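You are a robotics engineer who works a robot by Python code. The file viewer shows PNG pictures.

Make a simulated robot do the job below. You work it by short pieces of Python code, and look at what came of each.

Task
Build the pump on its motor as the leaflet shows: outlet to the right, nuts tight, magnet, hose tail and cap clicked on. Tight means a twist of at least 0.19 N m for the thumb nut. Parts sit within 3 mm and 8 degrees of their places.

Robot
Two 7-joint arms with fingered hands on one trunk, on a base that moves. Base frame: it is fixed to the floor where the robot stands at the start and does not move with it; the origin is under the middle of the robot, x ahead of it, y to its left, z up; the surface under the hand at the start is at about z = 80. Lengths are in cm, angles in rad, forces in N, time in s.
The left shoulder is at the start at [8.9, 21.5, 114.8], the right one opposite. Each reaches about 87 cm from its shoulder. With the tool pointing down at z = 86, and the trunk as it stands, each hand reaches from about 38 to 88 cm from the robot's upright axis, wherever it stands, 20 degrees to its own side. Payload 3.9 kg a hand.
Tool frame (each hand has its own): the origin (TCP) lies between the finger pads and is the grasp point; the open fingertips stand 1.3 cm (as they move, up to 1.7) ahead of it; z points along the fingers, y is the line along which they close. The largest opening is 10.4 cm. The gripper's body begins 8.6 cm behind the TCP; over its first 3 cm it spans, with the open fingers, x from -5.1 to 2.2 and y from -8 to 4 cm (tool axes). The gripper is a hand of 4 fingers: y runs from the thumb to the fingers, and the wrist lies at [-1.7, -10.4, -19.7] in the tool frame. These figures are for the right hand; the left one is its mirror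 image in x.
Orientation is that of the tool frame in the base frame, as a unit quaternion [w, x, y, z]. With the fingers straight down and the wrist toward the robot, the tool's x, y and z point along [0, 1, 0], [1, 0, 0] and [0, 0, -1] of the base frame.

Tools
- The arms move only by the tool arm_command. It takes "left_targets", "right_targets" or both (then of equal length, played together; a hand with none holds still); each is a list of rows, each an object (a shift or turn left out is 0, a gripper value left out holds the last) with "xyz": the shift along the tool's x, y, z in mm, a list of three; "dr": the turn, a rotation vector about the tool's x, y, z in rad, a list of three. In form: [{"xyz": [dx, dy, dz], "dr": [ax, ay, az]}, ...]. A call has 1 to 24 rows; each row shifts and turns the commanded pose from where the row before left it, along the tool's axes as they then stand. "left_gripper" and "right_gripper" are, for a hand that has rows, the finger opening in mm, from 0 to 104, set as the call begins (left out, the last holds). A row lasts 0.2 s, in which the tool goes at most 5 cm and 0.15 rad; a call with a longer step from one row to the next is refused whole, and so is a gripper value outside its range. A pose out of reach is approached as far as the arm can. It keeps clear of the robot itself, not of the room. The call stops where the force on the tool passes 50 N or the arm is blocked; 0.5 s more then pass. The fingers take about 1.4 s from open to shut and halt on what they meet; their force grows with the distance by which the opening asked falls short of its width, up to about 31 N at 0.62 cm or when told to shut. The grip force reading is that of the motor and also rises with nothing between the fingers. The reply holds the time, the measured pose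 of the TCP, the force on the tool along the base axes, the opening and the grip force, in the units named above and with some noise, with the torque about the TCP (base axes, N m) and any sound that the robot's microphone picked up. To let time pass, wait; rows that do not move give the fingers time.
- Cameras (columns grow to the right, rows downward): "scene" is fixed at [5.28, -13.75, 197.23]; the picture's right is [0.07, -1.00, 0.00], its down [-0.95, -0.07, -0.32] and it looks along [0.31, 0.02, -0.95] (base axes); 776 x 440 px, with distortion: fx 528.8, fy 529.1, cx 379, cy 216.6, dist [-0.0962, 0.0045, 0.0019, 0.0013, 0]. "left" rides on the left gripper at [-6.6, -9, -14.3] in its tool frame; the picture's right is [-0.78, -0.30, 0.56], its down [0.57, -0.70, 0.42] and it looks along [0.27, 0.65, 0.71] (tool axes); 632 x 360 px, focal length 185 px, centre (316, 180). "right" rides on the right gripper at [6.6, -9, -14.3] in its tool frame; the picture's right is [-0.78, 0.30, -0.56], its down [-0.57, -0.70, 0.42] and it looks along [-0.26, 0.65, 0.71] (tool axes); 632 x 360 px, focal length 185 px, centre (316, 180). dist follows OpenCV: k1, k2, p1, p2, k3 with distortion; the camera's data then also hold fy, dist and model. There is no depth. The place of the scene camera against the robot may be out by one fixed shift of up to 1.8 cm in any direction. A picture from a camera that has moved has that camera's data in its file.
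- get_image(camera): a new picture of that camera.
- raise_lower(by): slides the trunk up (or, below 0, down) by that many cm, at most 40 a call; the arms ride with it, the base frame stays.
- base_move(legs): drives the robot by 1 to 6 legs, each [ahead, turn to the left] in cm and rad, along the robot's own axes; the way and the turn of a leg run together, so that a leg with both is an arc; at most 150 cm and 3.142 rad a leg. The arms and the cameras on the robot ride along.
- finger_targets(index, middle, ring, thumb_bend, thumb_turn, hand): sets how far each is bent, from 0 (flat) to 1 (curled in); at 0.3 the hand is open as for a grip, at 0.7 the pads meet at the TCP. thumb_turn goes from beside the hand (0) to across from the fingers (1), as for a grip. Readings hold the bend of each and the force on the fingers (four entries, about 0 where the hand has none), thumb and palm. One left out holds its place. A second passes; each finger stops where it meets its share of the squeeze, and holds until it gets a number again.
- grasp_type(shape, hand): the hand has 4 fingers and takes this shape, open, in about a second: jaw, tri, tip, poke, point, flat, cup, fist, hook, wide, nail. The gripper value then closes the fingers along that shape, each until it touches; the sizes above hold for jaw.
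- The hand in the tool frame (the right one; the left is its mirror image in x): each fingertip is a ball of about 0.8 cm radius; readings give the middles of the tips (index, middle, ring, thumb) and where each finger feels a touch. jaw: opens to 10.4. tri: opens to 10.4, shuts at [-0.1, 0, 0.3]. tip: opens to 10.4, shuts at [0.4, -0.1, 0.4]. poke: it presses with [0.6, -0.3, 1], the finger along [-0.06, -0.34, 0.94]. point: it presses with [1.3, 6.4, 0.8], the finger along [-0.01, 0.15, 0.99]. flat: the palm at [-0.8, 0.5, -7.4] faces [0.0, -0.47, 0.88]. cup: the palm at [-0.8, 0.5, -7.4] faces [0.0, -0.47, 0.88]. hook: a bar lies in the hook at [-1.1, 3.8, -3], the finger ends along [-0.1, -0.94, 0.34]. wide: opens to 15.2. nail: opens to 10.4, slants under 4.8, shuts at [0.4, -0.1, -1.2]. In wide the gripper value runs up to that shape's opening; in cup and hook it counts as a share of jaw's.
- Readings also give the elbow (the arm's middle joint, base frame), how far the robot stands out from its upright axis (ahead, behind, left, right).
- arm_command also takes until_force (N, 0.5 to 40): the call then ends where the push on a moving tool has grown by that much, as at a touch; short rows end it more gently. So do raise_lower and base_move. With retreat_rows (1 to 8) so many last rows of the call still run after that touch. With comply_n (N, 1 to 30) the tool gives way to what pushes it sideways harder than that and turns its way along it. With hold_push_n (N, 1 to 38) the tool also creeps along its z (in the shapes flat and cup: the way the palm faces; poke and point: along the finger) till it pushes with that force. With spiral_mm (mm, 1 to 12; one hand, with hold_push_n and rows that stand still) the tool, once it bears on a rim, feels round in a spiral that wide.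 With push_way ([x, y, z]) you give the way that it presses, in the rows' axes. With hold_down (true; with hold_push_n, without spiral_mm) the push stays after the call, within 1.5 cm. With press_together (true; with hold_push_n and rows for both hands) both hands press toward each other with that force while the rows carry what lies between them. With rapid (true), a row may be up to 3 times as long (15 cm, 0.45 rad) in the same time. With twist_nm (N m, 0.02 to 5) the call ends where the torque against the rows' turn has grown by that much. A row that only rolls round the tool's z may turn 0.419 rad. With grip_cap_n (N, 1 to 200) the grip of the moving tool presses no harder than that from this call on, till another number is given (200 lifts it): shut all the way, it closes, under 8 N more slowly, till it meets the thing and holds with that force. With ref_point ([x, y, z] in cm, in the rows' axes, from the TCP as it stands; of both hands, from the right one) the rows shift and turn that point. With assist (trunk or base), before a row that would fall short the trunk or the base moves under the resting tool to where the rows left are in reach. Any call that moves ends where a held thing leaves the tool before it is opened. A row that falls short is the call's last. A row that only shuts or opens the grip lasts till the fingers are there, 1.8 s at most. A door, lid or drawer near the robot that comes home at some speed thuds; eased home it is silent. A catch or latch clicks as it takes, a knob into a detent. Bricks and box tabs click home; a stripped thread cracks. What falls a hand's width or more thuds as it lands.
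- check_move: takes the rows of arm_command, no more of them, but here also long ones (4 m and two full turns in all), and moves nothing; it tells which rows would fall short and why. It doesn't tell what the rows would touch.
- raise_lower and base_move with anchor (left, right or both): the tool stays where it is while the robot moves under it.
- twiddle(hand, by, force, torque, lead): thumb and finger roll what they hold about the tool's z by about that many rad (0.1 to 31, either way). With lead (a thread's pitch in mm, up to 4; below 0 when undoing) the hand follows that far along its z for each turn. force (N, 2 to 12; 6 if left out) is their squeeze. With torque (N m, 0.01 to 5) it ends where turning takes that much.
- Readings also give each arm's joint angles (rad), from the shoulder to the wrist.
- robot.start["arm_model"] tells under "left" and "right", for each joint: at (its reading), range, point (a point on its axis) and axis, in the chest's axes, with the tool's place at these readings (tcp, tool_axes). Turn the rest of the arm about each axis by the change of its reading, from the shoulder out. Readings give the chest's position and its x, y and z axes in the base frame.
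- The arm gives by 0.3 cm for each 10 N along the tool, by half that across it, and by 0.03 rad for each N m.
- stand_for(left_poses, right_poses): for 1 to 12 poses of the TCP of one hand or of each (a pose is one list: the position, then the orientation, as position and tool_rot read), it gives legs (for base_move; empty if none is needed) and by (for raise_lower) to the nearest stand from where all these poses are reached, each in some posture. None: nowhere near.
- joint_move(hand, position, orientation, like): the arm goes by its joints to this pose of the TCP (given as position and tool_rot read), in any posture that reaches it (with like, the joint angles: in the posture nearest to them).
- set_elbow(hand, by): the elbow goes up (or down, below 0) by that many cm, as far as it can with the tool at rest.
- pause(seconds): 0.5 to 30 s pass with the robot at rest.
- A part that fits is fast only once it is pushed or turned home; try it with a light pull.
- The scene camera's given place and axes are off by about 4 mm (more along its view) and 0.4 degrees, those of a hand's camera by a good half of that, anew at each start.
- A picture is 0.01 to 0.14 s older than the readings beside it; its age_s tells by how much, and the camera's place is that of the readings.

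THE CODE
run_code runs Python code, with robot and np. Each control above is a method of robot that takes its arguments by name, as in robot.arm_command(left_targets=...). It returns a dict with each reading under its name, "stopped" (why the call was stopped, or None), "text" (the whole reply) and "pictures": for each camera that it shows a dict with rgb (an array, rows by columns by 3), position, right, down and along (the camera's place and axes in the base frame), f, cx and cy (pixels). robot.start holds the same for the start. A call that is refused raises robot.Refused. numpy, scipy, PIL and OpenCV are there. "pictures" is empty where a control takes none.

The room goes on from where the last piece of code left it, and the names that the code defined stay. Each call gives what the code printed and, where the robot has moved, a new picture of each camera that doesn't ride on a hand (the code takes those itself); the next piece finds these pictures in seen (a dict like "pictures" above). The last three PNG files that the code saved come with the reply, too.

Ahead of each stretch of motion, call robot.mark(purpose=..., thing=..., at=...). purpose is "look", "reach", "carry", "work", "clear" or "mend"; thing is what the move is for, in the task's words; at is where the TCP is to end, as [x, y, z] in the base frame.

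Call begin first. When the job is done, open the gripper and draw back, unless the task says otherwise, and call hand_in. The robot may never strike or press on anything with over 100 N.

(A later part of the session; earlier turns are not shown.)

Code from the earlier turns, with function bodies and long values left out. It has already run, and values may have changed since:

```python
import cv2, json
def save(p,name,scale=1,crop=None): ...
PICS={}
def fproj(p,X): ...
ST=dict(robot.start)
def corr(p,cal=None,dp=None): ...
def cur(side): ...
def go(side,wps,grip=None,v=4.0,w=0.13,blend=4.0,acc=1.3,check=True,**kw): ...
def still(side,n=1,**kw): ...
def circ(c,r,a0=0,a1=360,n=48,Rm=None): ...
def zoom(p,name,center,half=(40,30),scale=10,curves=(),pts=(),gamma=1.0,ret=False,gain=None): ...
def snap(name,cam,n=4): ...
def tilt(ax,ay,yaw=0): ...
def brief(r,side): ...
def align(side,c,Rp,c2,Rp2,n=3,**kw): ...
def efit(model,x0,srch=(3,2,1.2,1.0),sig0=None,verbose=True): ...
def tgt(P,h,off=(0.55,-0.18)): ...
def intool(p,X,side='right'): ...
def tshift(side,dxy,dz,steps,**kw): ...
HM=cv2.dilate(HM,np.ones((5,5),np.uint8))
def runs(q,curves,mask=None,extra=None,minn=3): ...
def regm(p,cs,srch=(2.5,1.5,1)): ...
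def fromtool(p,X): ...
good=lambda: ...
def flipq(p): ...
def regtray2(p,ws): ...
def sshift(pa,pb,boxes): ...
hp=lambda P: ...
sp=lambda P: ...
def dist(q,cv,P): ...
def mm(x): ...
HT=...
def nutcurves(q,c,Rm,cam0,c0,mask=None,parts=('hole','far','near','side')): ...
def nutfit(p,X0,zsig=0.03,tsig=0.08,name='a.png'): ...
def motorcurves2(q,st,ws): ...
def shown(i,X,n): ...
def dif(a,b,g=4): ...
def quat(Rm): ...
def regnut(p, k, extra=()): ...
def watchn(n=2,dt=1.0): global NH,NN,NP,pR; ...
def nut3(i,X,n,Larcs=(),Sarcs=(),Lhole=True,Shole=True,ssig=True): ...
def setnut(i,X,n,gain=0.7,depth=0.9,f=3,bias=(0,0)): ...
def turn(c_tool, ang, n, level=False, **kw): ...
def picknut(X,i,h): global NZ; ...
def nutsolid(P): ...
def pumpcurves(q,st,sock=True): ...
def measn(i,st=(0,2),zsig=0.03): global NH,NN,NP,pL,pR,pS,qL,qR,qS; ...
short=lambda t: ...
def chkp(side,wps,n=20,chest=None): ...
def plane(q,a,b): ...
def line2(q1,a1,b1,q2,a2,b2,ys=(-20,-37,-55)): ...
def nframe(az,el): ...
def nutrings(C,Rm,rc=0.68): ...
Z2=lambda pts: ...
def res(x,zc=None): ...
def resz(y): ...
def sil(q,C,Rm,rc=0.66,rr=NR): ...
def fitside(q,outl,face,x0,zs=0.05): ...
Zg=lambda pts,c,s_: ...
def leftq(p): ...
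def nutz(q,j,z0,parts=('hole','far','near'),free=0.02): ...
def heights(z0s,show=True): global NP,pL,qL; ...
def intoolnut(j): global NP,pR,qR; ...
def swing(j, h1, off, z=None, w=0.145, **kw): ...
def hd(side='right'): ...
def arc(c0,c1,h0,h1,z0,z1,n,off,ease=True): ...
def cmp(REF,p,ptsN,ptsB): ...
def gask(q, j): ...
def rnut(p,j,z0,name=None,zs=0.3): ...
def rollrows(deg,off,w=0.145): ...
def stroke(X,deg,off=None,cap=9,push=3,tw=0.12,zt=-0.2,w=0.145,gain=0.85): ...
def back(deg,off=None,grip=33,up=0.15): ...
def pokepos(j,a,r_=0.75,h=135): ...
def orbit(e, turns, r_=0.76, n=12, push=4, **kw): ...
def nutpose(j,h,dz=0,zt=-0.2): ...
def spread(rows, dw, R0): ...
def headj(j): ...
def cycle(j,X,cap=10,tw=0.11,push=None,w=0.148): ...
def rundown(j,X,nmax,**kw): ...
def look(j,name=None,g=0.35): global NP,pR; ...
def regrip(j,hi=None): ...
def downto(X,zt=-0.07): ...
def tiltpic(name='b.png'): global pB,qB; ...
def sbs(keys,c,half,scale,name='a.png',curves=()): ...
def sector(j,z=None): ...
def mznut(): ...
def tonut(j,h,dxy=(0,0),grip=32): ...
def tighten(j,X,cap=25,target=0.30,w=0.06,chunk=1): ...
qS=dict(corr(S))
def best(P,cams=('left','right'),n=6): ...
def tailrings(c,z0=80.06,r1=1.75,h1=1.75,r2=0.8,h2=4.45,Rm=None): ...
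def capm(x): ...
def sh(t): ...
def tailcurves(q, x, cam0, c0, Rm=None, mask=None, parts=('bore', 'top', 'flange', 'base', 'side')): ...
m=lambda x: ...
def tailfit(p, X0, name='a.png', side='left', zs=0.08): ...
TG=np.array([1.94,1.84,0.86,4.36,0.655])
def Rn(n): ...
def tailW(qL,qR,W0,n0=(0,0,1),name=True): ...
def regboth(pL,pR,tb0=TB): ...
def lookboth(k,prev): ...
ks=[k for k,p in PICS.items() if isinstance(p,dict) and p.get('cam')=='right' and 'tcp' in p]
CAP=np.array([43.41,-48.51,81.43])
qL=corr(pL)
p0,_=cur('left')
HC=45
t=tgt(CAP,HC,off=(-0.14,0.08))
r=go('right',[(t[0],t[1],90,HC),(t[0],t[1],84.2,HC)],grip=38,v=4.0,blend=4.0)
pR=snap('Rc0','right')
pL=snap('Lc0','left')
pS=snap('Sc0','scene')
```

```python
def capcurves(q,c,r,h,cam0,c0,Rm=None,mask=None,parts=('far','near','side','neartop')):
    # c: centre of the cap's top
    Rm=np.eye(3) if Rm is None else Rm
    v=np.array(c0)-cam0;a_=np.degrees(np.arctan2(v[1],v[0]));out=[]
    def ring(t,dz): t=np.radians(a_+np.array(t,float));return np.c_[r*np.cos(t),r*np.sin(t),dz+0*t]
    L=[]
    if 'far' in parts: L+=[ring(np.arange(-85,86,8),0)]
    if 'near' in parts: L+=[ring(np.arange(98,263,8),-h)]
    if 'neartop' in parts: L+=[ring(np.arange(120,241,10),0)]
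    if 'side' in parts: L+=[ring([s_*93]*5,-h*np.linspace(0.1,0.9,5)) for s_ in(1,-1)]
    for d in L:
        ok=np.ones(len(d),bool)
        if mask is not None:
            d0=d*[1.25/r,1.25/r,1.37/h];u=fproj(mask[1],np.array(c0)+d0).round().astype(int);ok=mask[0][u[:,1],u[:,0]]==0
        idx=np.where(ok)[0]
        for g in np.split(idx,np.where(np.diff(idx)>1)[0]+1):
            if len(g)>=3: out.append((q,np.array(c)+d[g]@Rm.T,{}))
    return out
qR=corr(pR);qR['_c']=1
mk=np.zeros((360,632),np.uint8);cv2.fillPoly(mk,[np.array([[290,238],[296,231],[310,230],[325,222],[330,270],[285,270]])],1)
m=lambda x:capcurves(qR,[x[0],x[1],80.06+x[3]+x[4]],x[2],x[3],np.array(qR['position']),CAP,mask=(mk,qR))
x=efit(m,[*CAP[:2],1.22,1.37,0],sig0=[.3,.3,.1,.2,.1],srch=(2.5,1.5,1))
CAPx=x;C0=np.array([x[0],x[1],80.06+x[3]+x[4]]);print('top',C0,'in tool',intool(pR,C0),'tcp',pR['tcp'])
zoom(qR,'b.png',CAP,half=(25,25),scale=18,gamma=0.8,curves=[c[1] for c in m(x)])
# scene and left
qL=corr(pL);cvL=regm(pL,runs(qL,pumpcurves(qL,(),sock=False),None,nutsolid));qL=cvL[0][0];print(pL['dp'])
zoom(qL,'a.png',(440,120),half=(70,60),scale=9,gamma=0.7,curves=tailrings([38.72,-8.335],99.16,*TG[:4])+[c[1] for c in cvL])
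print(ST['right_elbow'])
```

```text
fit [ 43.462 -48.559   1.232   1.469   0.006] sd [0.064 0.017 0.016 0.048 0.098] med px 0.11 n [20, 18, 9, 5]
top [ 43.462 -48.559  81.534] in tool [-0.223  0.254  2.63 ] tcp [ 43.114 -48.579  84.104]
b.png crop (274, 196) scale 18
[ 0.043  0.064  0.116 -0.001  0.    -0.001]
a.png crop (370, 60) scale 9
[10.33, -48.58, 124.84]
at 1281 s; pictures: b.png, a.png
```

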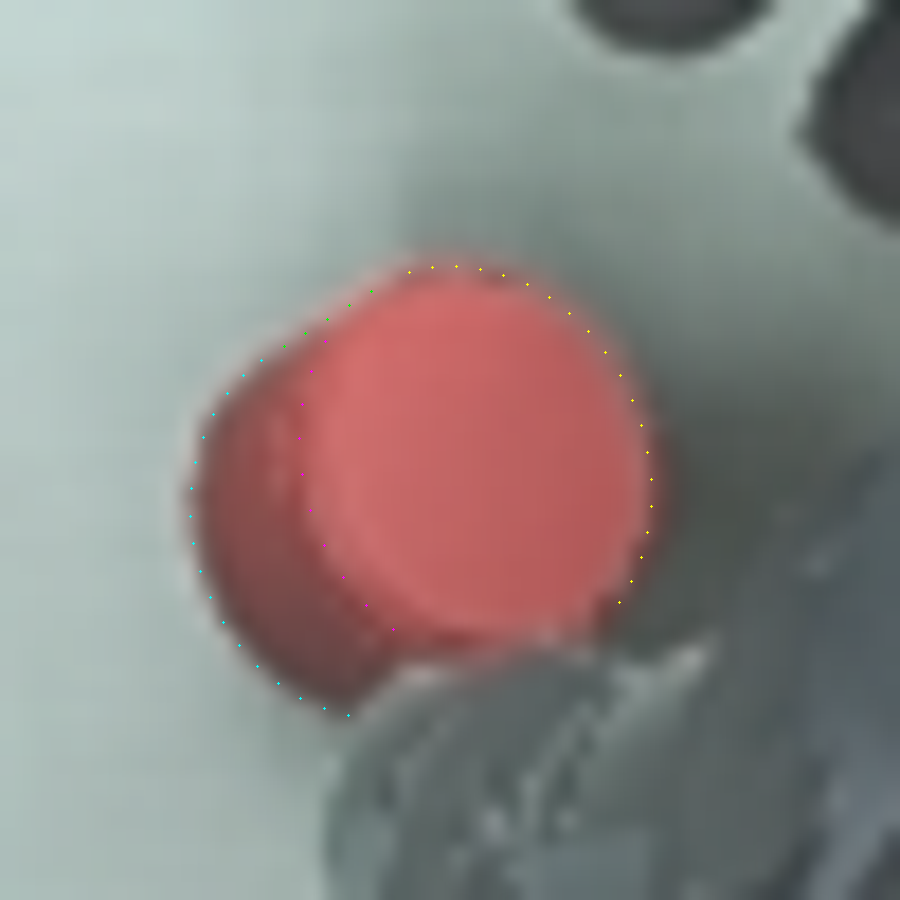

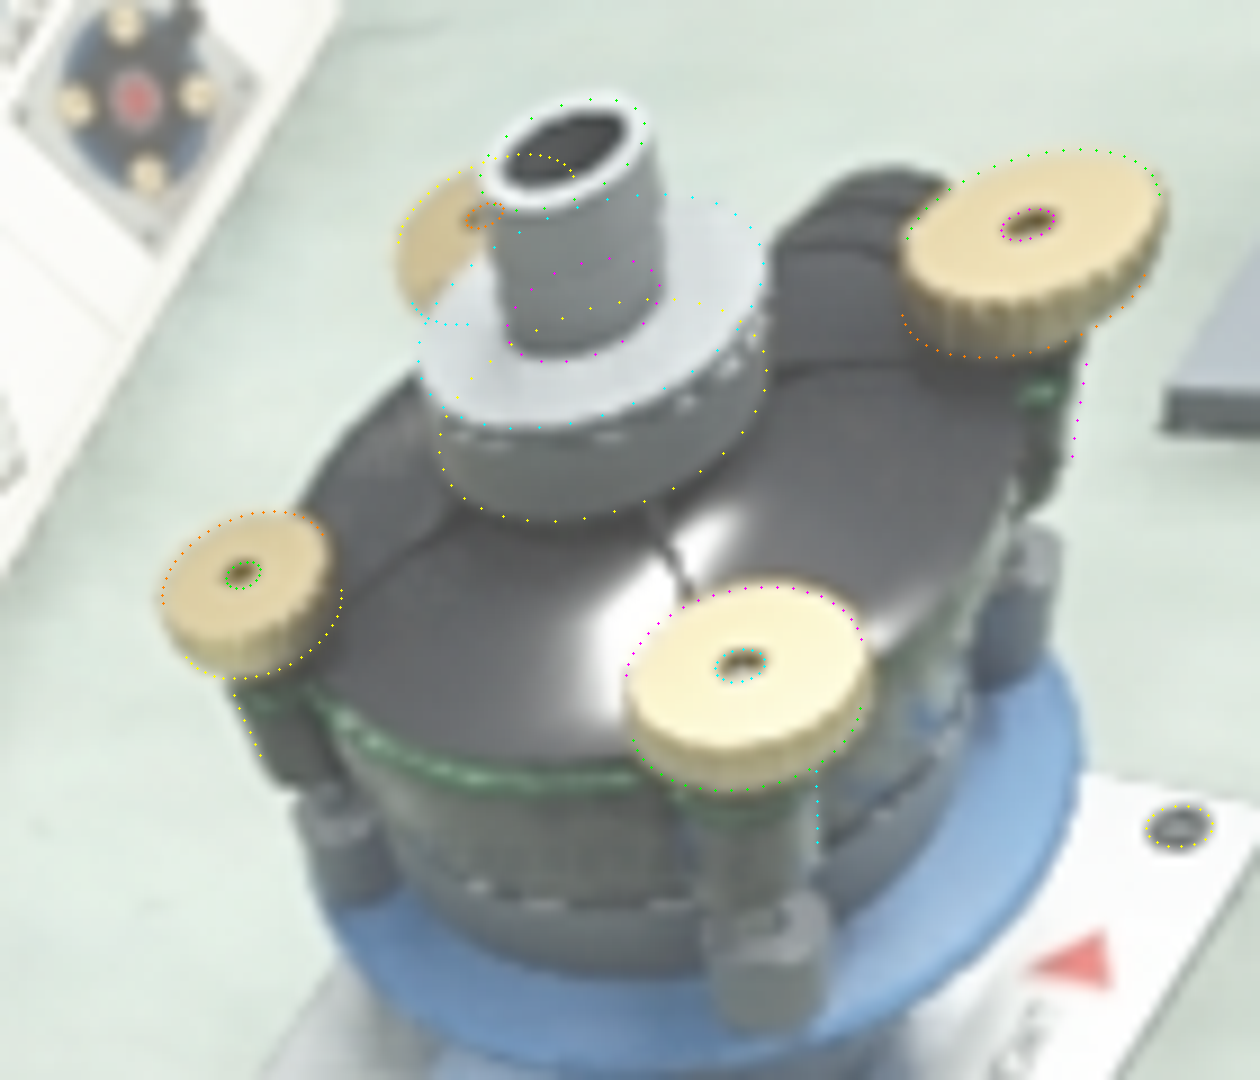

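```python
X=intool(pR,C0);d=X[:2]-np.array([-0.14,0.08])
r=tshift('right',d,0,[0.5,1.2,1.8,2.2,2.45,2.6],until_force=3)
pR=snap('Rc1','right')
def capfit(p,X0,name='b.png',zs=0.1,ts=0.05,mask=None):
    q=flipq(p);c0=np.array([X0[0],-X0[1],-X0[2]])
    m=lambda x:capcurves(q,x[:3],CAPx[2],CAPx[3],q['position'],c0,Rm=tilt(x[3],x[4]),mask=None if mask is None else (mask,q))
    x=efit(m,[*c0,0,0],sig0=[.2,.2,zs,ts,ts],srch=(2.5,1.5,1),verbose=True)
    if name: zoom(q,name,(306,214),half=(32,30),scale=16,gamma=0.7,curves=[c_[1] for c_ in m(x)]+[circ(x[:3],CAPx[2],n=12,Rm=tilt(x[3],x[4]))])
    n=tilt(x[3],x[4])[:,2];return np.array([x[0],-x[1],-x[2]]),np.array([n[0],-n[1],-n[2]])
X=intool(pR,C0);print(X)
print(capfit(pR,X,mask=HT,ts=0.005))
```

```text
[right] t=1282.6 p=[ 43.44 -48.52  81.42] h=45.1 zax=[ 0.001 -0.001] F=[-0.3, -0.1, 0.2] M=[0.02, 0.03, 0.0] w=3.76 gf=0.0 ff=[0.0, 0.0, 0.1, 0.0, 0.1, 0.0]
   >> right joints allow a turn about the tool's z of: [0.349, -0.873]
[-0.104 -0.146 -0.074]
fit [-0.081  0.155  0.068 -0.     0.   ] sd [0.03  0.054 0.079 0.005 0.005] med px 0.09 n [9, 12, 6, 5]
b.png crop (274, 184) scale 16
(array([-0.081, -0.155, -0.068]), array([ 0., -0., -1.]))
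at 1283 s; pictures: scene, b.png
```

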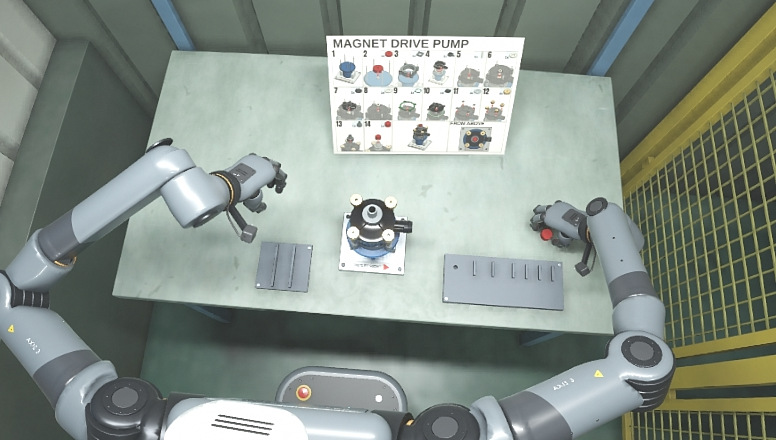

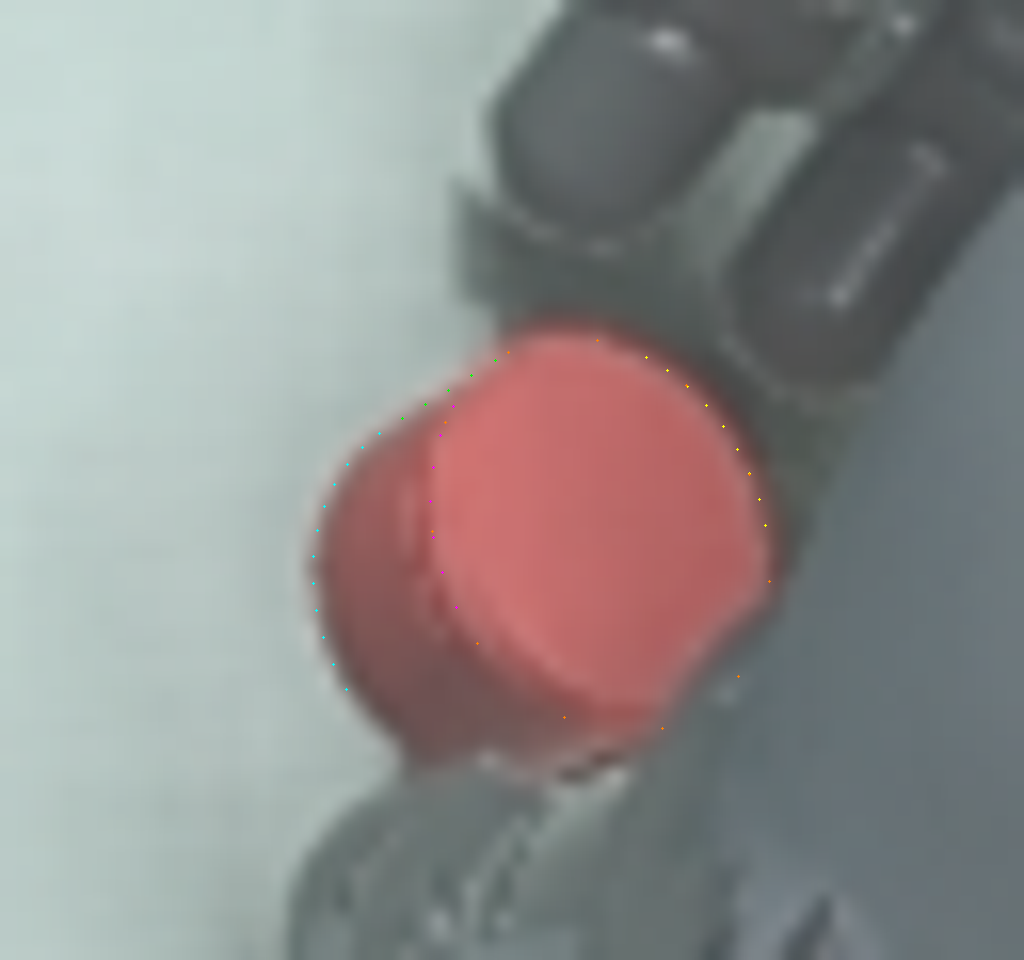

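```python
r=tshift('right',(0.04,-0.2),0,[-0.06],grip=0,grip_cap_n=7.5,quiet=True)
for i in range(6):
    if ST['right_finger_force']>5.5:break
    r=still('right',2,quiet=True)
brief(r,'right');print(ST['right_fingertips'])
pR=snap('Rc2','right');print(capfit(pR,[-0.14,0.05,0],mask=HT,ts=0.02))
```

```text
[right] t=1285.2 p=[ 43.31 -48.6   81.62] h=45.1 zax=[ 0.002 -0.001] F=[0.05, -0.13, 0.17] M=[0.0, 0.04, 0.02] w=1.89 gf=5.8 ff=[2.5, 2.5, 0.1, 0.1, 4.7, 0.0]
   touch [[0.4, 1.06, 0.27], [-0.86, 1.09, 0.3], None, [0.0, -1.32, 0.15]]
   >> right joints allow a turn about the tool's z of: [0.349, -0.873]
[[0.84, 1.49, 0.47], [-1.14, 1.47, 0.42], [-2.99, -0.68, -6.22], [0.05, -1.91, 0.14]]
fit [-0.206  0.006  0.015  0.001  0.008] sd [0.032 0.057 0.081 0.017 0.014] med px 0.1 n [7, 12, 7, 4]
b.png crop (274, 184) scale 16
(array([-0.206, -0.006, -0.015]), array([ 0.008,  0.001, -1.   ]))
at 1285 s; pictures: scene, b.png
```

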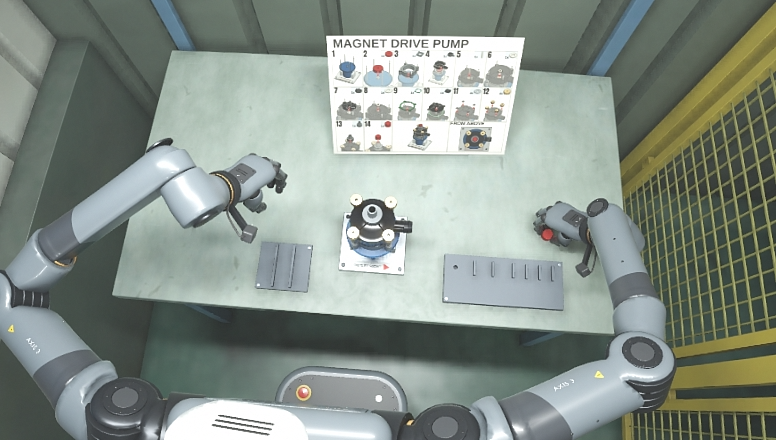

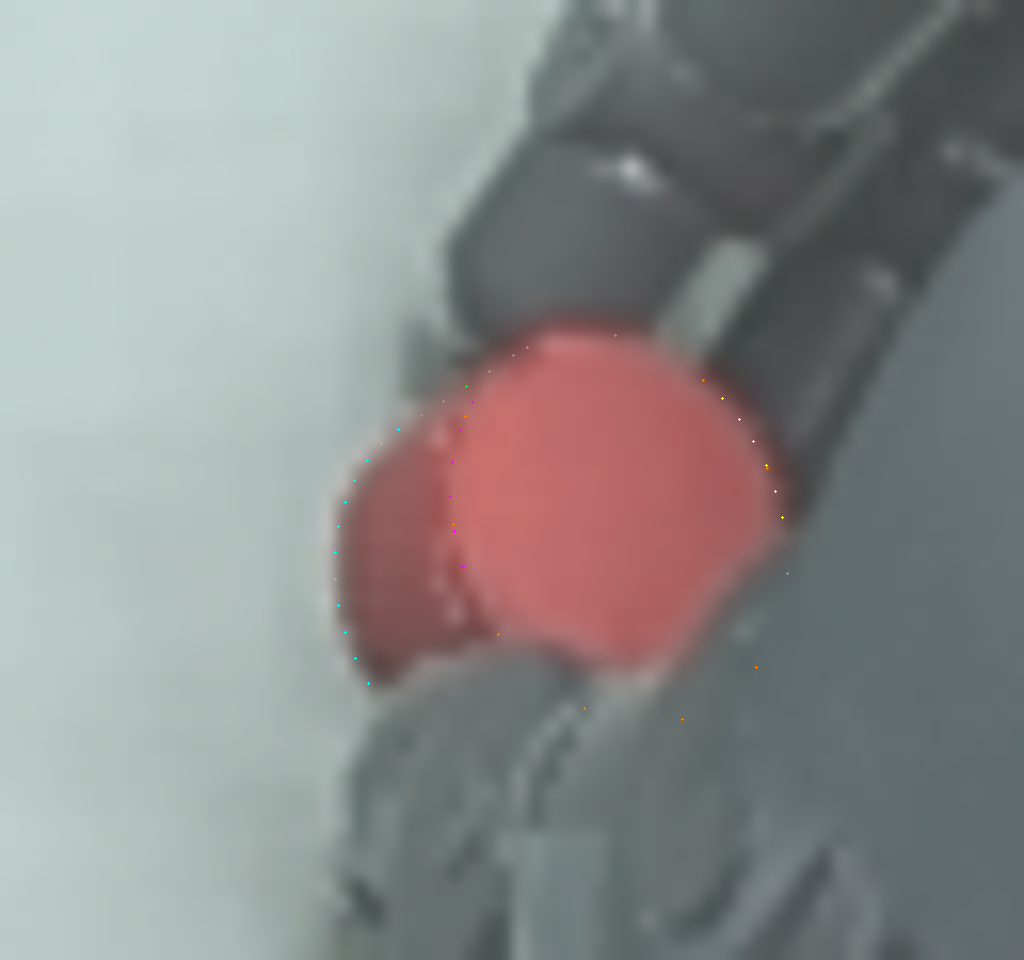

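```python
robot.mark(purpose='carry',thing='red cap',at=[38.7,-8.3,104.5])
r=tshift('right',(0,0),0,[0,0,-0.3,-0.8,-1.4,-2.0],grip_cap_n=11)
print(ST['right_fingertips'])
pR=snap('Rc3','right');CT,CN=capfit(pR,[-0.2,0.0,0],mask=HT,ts=0.05);print(CT,CN)
for h in(30,45,55):
    print(h,chkp('right',[(43.3,-48.6,92,45),(41.5,-36,106,h),(39.5,-18,108,h),(38.7,-8.3,108,h),(38.7,-8.3,103,h)]))
```

```text
[right] t=1286.7 p=[ 43.32 -48.64  83.7 ] h=45.1 zax=[ 0.004 -0.002] F=[0.3, 0.4, 0.6] M=[0.04, 0.02, -0.04] w=1.74 gf=8.0 ff=[3.3, 3.9, 0.1, 0.0, 6.8, 0.1]
   touch [[0.36, 1.11, 0.25], [-0.78, 1.08, 0.24], None, [-0.04, -1.3, 0.22]]
   >> right joints allow a turn about the tool's z of: [0.349, -0.873]
[[0.84, 1.49, 0.47], [-1.14, 1.48, 0.29], [-2.99, -0.55, -6.38], [0.07, -1.88, 0.17]]
fit [-0.191  0.006  0.011  0.005  0.045] sd [0.034 0.059 0.082 0.028 0.018] med px 0.09 n [8, 11, 7, 5]
b.png crop (274, 184) scale 16
[-0.191 -0.006 -0.011] [ 0.045  0.005 -0.999]
30 OK
45 OK
55 OK
at 1287 s; pictures: scene, b.png
```

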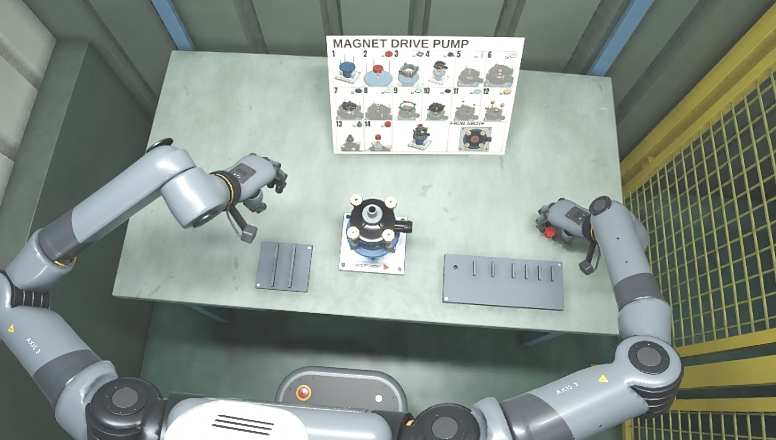

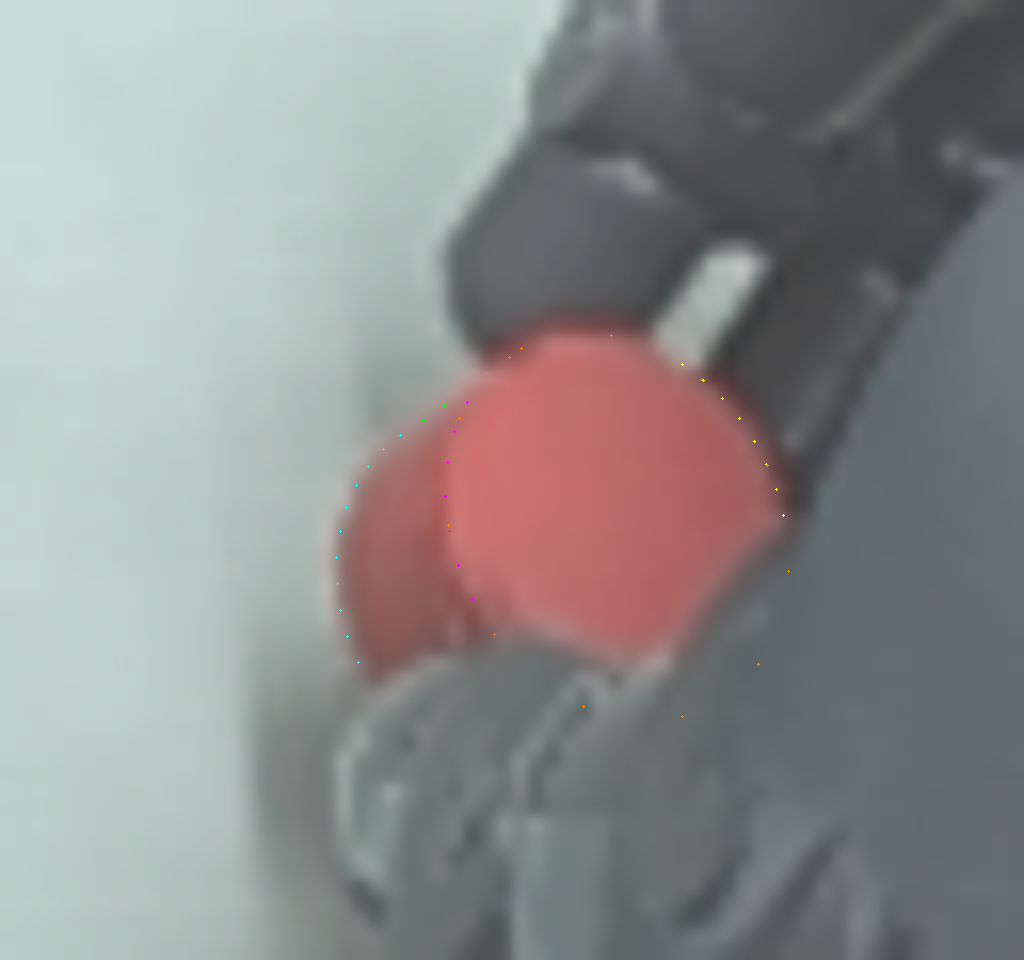

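```python
SP=np.array([38.72,-8.335,103.52])
t=tgt(SP,45,off=CT[:2])
r=go('right',[(43.3,-48.4,93,45),(41.5,-36,105,45),(39.5,-18,108,45),(t[0],t[1],108,45),(t[0],t[1],106.4,45)],v=2.8,w=0.09,acc=0.5,blend=6)
pR=snap('Rc4','right');pL=snap('Lc4','left');print(ST['right_fingertips'])
CT,CN=capfit(pR,CT,mask=HT,ts=0.05,name=None);print(CT,CN)
pL['dp']=PICS['Lc0']['dp'].copy()
W=fromtool(pR,CT)
qL=corr(pL);qR=corr(pR)
cs=[circ(W,1.23),circ(W-[0,0,1.47],1.23)]+tailrings(SP,99.16,*TG[:4])
zoom(pL,'a.png',(436,85),half=(55,50),scale=10,gamma=0.7,curves=cs)
zoom(pR,'b.png',(280,235),half=(75,70),scale=8,gamma=0.7,curves=cs+[c[0] for c in pumpcurves(qR,(),sock=False)])
```

```text
[right] t=1292.3 p=[ 38.73  -8.14 106.36] h=44.9 zax=[-0.004  0.002] F=[0.8, 0.7, -0.1] M=[-0.02, 0.01, 0.02] w=1.74 gf=7.8 ff=[3.5, 4.1, 0.0, 0.0, 6.4, 0.0]
   touch [[0.53, 1.09, 0.3], [-0.84, 0.96, 0.22], None, [-0.01, -1.21, 0.19]]
   >> right joints allow a turn about the tool's z of: [2.269, -3.491]
[[0.84, 1.49, 0.47], [-1.14, 1.48, 0.29], [-2.99, -0.55, -6.38], [0.07, -1.88, 0.17]]
fit [-0.193  0.018  0.047 -0.005  0.043] sd [0.038 0.065 0.086 0.032 0.019] med px 0.15 n [8, 9, 7, 5]
[-0.193 -0.018 -0.047] [ 0.043 -0.005 -0.999]
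a.png crop (381, 35) scale 10
b.png crop (205, 165) scale 8
at 1292 s; pictures: scene, a.png, b.png
```

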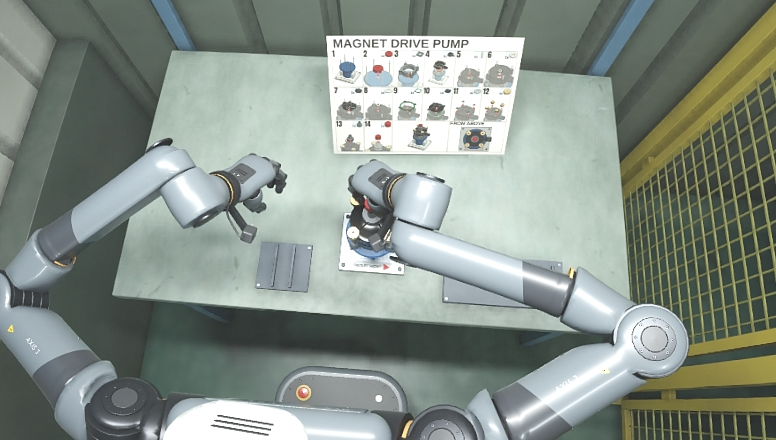

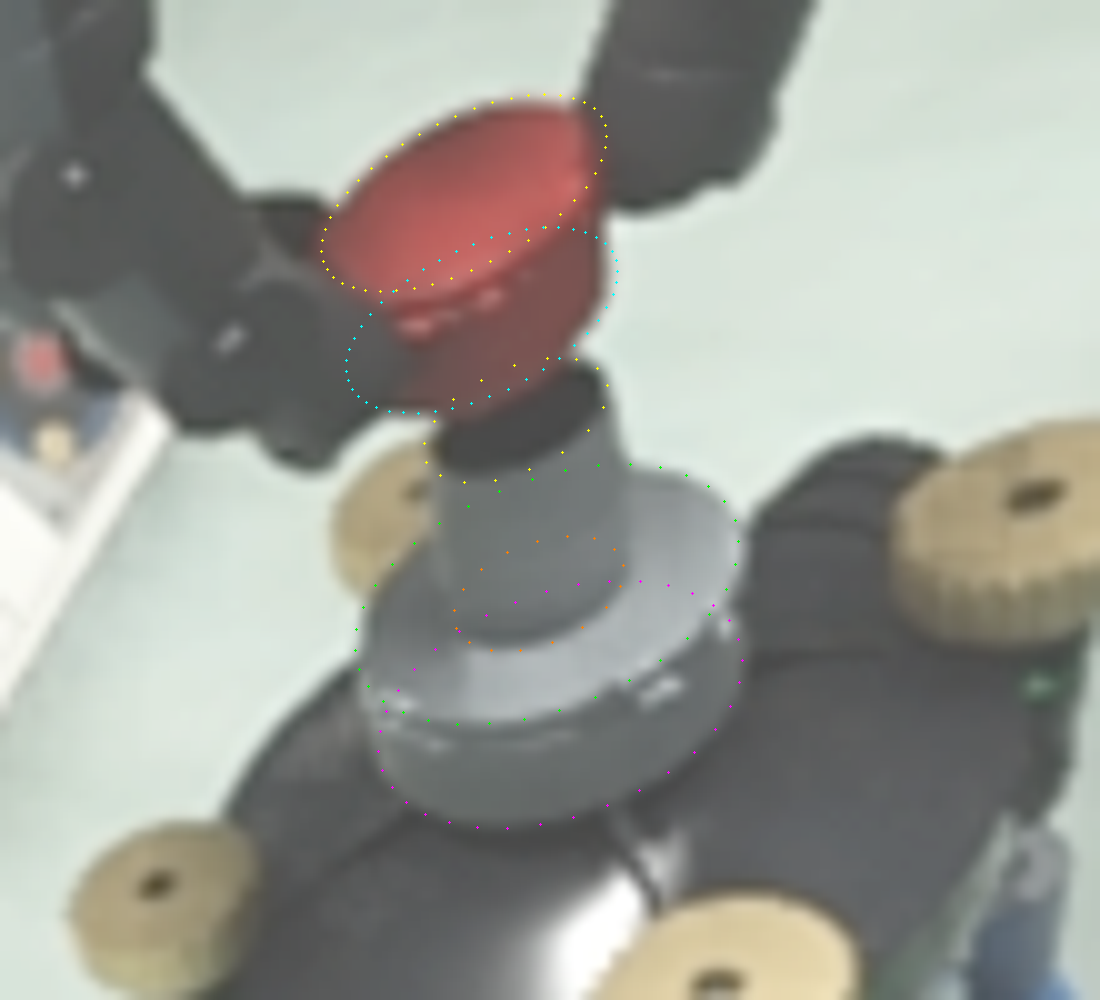

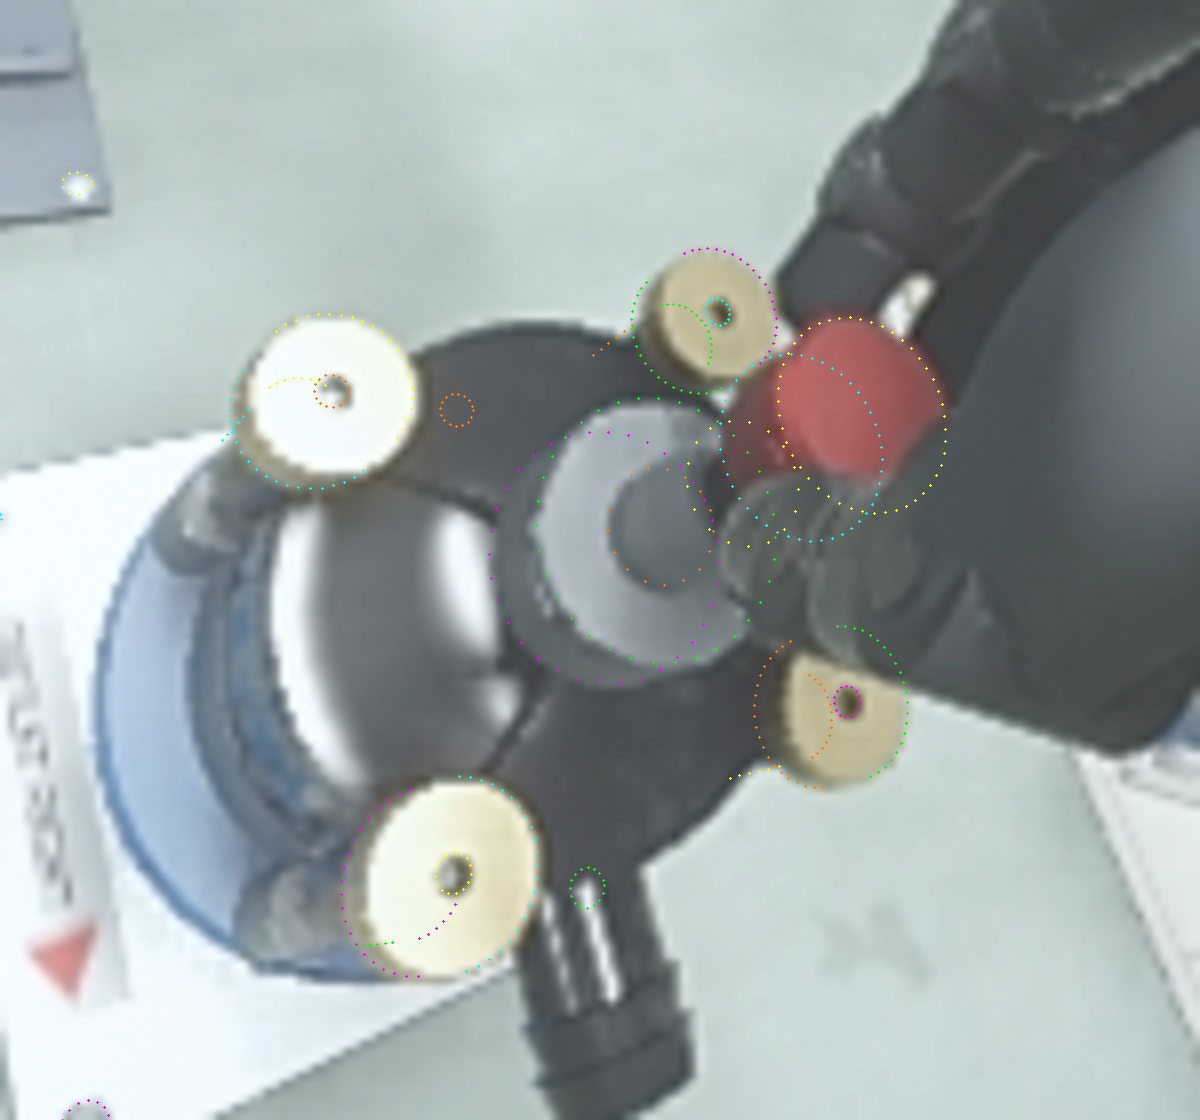

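```python
def regcap(pL,pR,CT0,show=True):
    W=fromtool(pR,CT0);qL=corr(pL);qR=corr(pR)
    mL=np.zeros((360,632),np.uint8)
    Rt=pR['Rt']
    for a,b in(([-1,2.2,0.6],[-1,5,-4]),([1,2.2,0.6],[1,5,-4]),([0,-2.2,0.6],[0,-4,-4]),([0,0,-0.2],[0,0,1.4])):
        pts=np.vstack([fproj(qL,circ(fromtool(pR,np.array(P)),1.3,n=12)+[0,0,dz]) for P in(a,b) for dz in(-0.8,0.8)]);cv2.fillPoly(mL,[cv2.convexHull(pts.astype(np.int32))],1)
    cv2.fillPoly(mL,[cv2.convexHull(np.vstack([fproj(qL,c_) for c_ in tailrings(SP,99.16,2.05,1.84,1.0,4.4)]).astype(np.int32))],1)
    mR=((HM>0)|(HT>0)).astype(np.uint8);cv2.circle(mR,(310,217),17,1,-1)
    cv2.fillPoly(mR,[cv2.convexHull(np.vstack([fproj(qR,c_) for c_ in tailrings(SP,99.16,2.05,1.84,1.0,4.4)]).astype(np.int32))],1)
    cvL=regm(pL,runs(qL,pumpcurves(qL,(),sock=False),mL,nutsolid));cvR=regm(pR,runs(qR,pumpcurves(qR,(),sock=False),mR,nutsolid))
    qL=cvL[0][0];qR=cvR[0][0];W=fromtool(pR,CT0)
    def capm(x):
        Rm=tilt(x[3],x[4]);c=np.array(x[:3])
        out=capcurves(qR,c,x[5],x[6],np.array(qR['position']),W,Rm=Rm,mask=(HT,qR))
        v=W-qL['position'];a_=np.degrees(np.arctan2(v[1],v[0]))
        out+=[(qL,circ(c,x[5],a_-45,a_+45,10,Rm=Rm),{}),(qL,circ(c-Rm[:,2]*x[6],x[5],a_+190,a_+262,10,Rm=Rm),{}),(qL,circ(c,x[5],a_+150,a_+250,10,Rm=Rm),{})]
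        return out
    x=efit(capm,[*W,0,0,CAPx[2],CAPx[3]],sig0=[.2,.2,.2,.06,.06,.01,.03],srch=(2.5,1.5,1))
    n=tilt(x[3],x[4])[:,2];print('dp',pL['dp'].round(3),pR['dp'].round(3));print('cap top',x[:3],'bottom',x[:3]-n*x[6],'n',n,'| right-only top',W)
    if show:
        zoom(qL,'a.png',(432,75),half=(36,36),scale=15,gamma=0.7,curves=[c[1] for c in capm(x) if c[0] is qL]+tailrings(SP,99.16,*TG[:4]))
        zoom(qR,'b.png',(298,225),half=(40,36),scale=14,gamma=0.6,curves=[c[1] for c in capm(x) if c[0] is qR]+tailrings(SP,99.16,*TG[:4]))
    return qL,qR,x,n
qL,qR,xc,nc=regcap(pL,pR,CT)
# spigot from the unobstructed left picture and this right picture
q0=corr(PICS['Lc0']);q0['_c']=1
def spm(x):
    Rm=tilt(x[3],x[4]);X=np.r_[x[:3],TG];c0=np.array([*SP[:2],99.16])
    o=tailcurves(q0,X,np.array(q0['position']),c0,Rm=Rm,parts=('bore','top','base'))
    v=c0-qR['position'];a_=np.degrees(np.arctan2(v[1],v[0]))
    o+=[(qR,circ(np.array(x[:3])+Rm[:,2]*TG[1],TG[2],a_+100,a_+260,12,Rm=Rm),{}),(qR,circ(np.array(x[:3])+Rm[:,2]*TG[1],TG[0],a_+70,a_+290,20,Rm=Rm),{})]
    return o
xs=efit(spm,[*SP[:2],99.16,0,0],sig0=[.1,.1,.1,.02,.02],srch=(2,1.5,1));print('spigot top',xs[:3]+tilt(xs[3],xs[4])[:,2]*TG[3])
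```

```text
fit [ 38.932  -8.156 106.315  -0.038  -0.032   1.232   1.482] sd [0.021 0.022 0.021 0.014 0.013 0.009 0.025] med px 0.11 n [6, 9, 7, 5, 10, 10, 10]
dp [ 0.043  0.051  0.15  -0.001  0.    -0.001] [ 0.014 -0.023  0.003 -0.001  0.002  0.   ]
cap top [ 38.932  -8.156 106.315] bottom [ 38.979  -8.212 104.834] n [-0.032  0.038  0.999] | right-only top [ 38.881  -8.188 106.361]
a.png crop (396, 39) scale 15
b.png crop (258, 189) scale 14
fit [38.715 -8.338 99.163  0.015  0.001] sd [0.023 0.023 0.026 0.01  0.008] med px 0.13 n [16, 1, 16, 12, 19]
spigot top [ 38.719  -8.405 103.523]
at 1292 s; pictures: a.png, b.png
```

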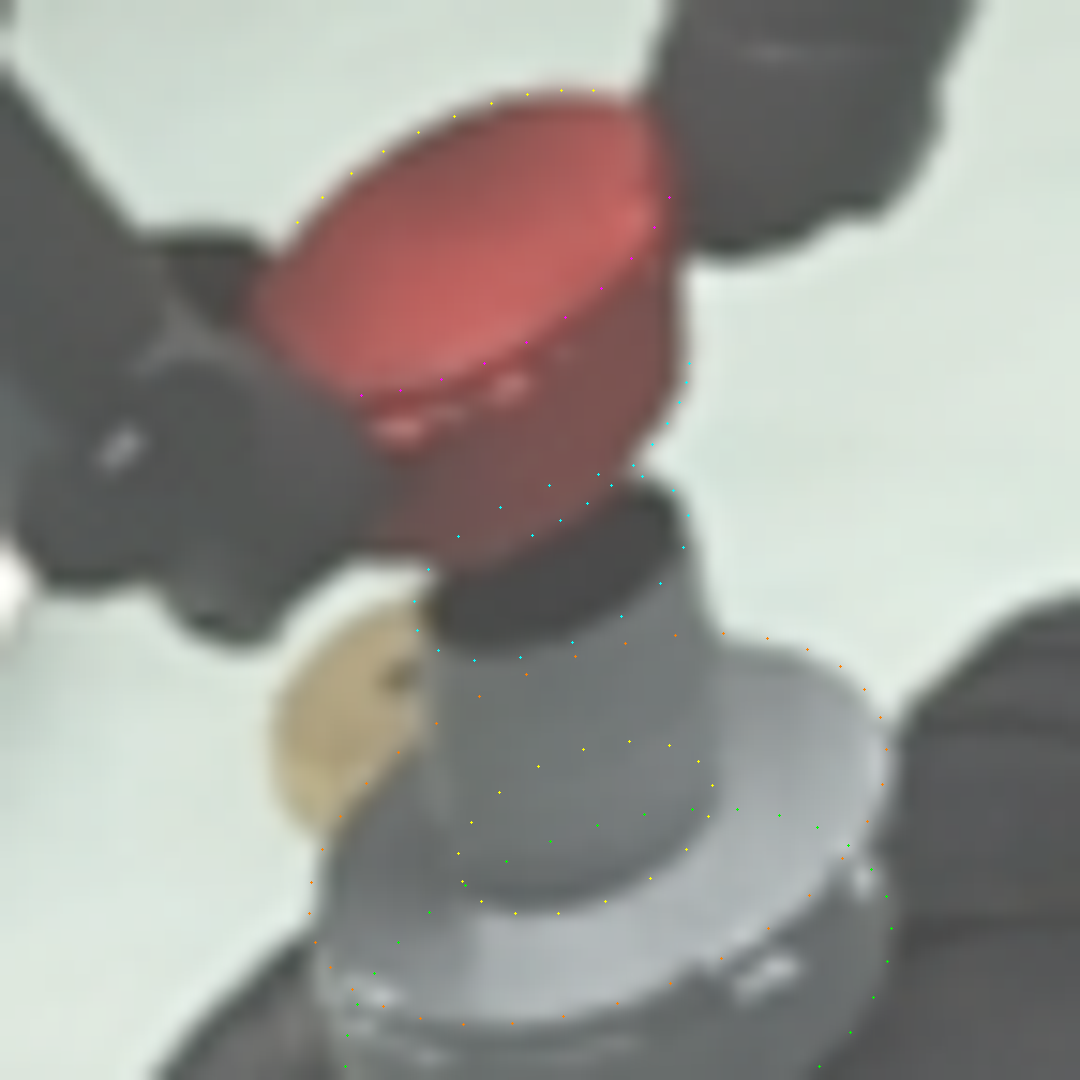

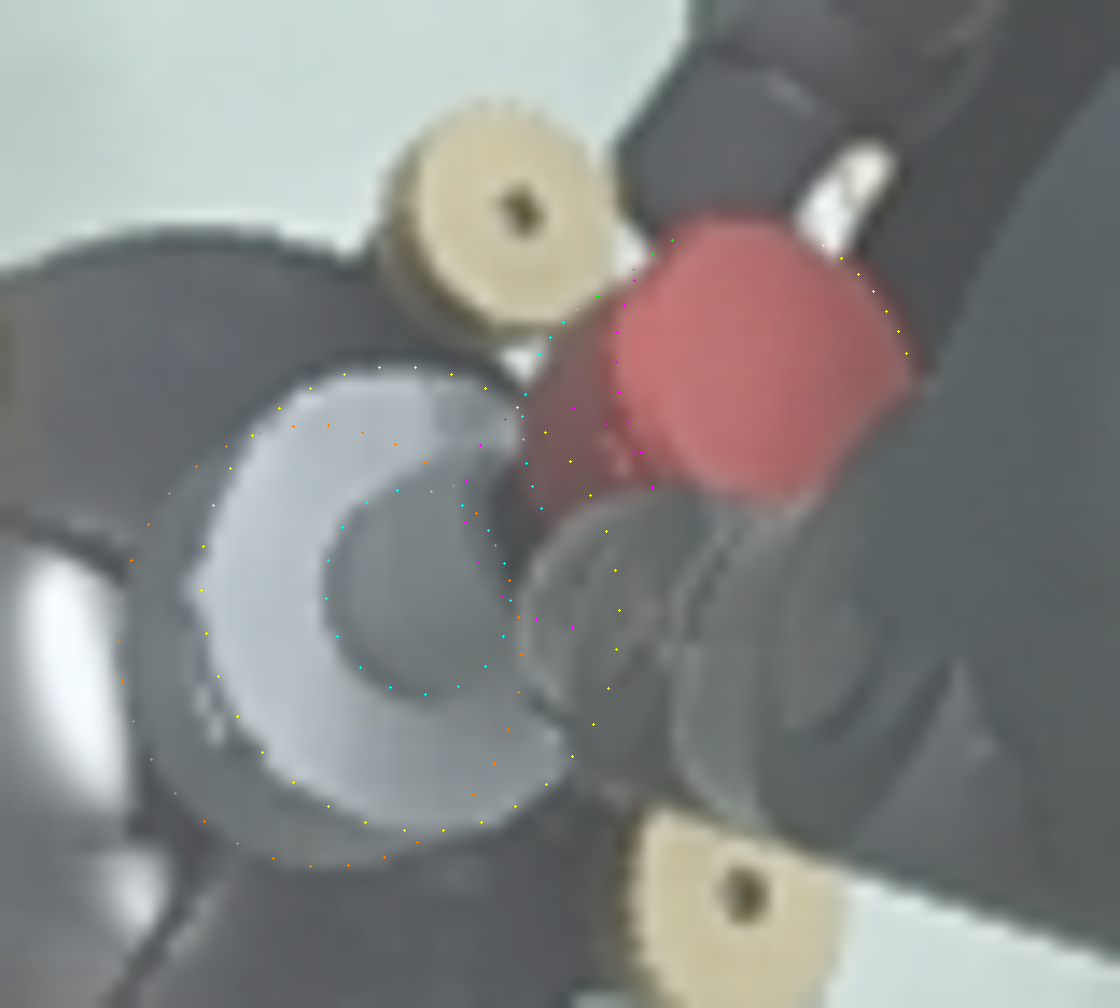

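```python
SPT=np.array([38.72,-8.36])
p0,R0=cur('right');bias=fromtool(pR,[0,0,0])-p0;print(bias)
B=xc[:3]-nc*xc[6]
r=align('right',B-bias,Rn(nc),np.array([*SPT,103.9])-bias,np.eye(3),n=4,until_force=3)
def lookcap(k,prev,CT0):
    pL=snap('Lc%d'%k,'left');pR=snap('Rc%d'%k,'right')
    pL['dp']=PICS['Lc%d'%prev]['dp'].copy();pR['dp']=PICS['Rc%d'%prev]['dp'].copy()
    return (pL,pR)+regcap(pL,pR,CT0)
CT2=intool(pR,xc[:3]);print(CT2)
pL,pR,qL,qR,xc,nc=lookcap(5,4,CT2)
```

```text
[ 0.031  0.105 -0.048]
[right] t=1293.5 p=[ 38.47  -8.26 105.52] h=45.1 zax=[-0.034  0.036] F=[0.4, -0.5, 0.2] M=[0.03, 0.01, 0.0] w=1.74 gf=7.7 ff=[3.5, 4.2, 0.1, 0.1, 6.5, 0.0]
   touch [[0.53, 1.07, 0.28], [-0.76, 1.01, 0.26], None, [0.0, -1.27, 0.25]]
   >> right joints allow a turn about the tool's z of: [2.269, -3.491]
[-0.207  0.04  -0.001]
fit [ 38.664  -8.318 105.362  -0.016   0.008   1.235   1.481] sd [0.021 0.023 0.023 0.014 0.013 0.009 0.024] med px 0.09 n [8, 11, 6, 4, 10, 9, 10]
dp [ 0.052  0.028  0.16  -0.     0.    -0.001] [-0.063  0.056  0.096 -0.001  0.001  0.002]
cap top [ 38.664  -8.318 105.362] bottom [ 38.652  -8.341 103.881] n [0.008 0.016 1.   ] | right-only top [ 38.654  -8.353 105.386]
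a.png crop (396, 39) scale 15
b.png crop (258, 189) scale 14
at 1294 s; pictures: scene, a.png, b.png
```

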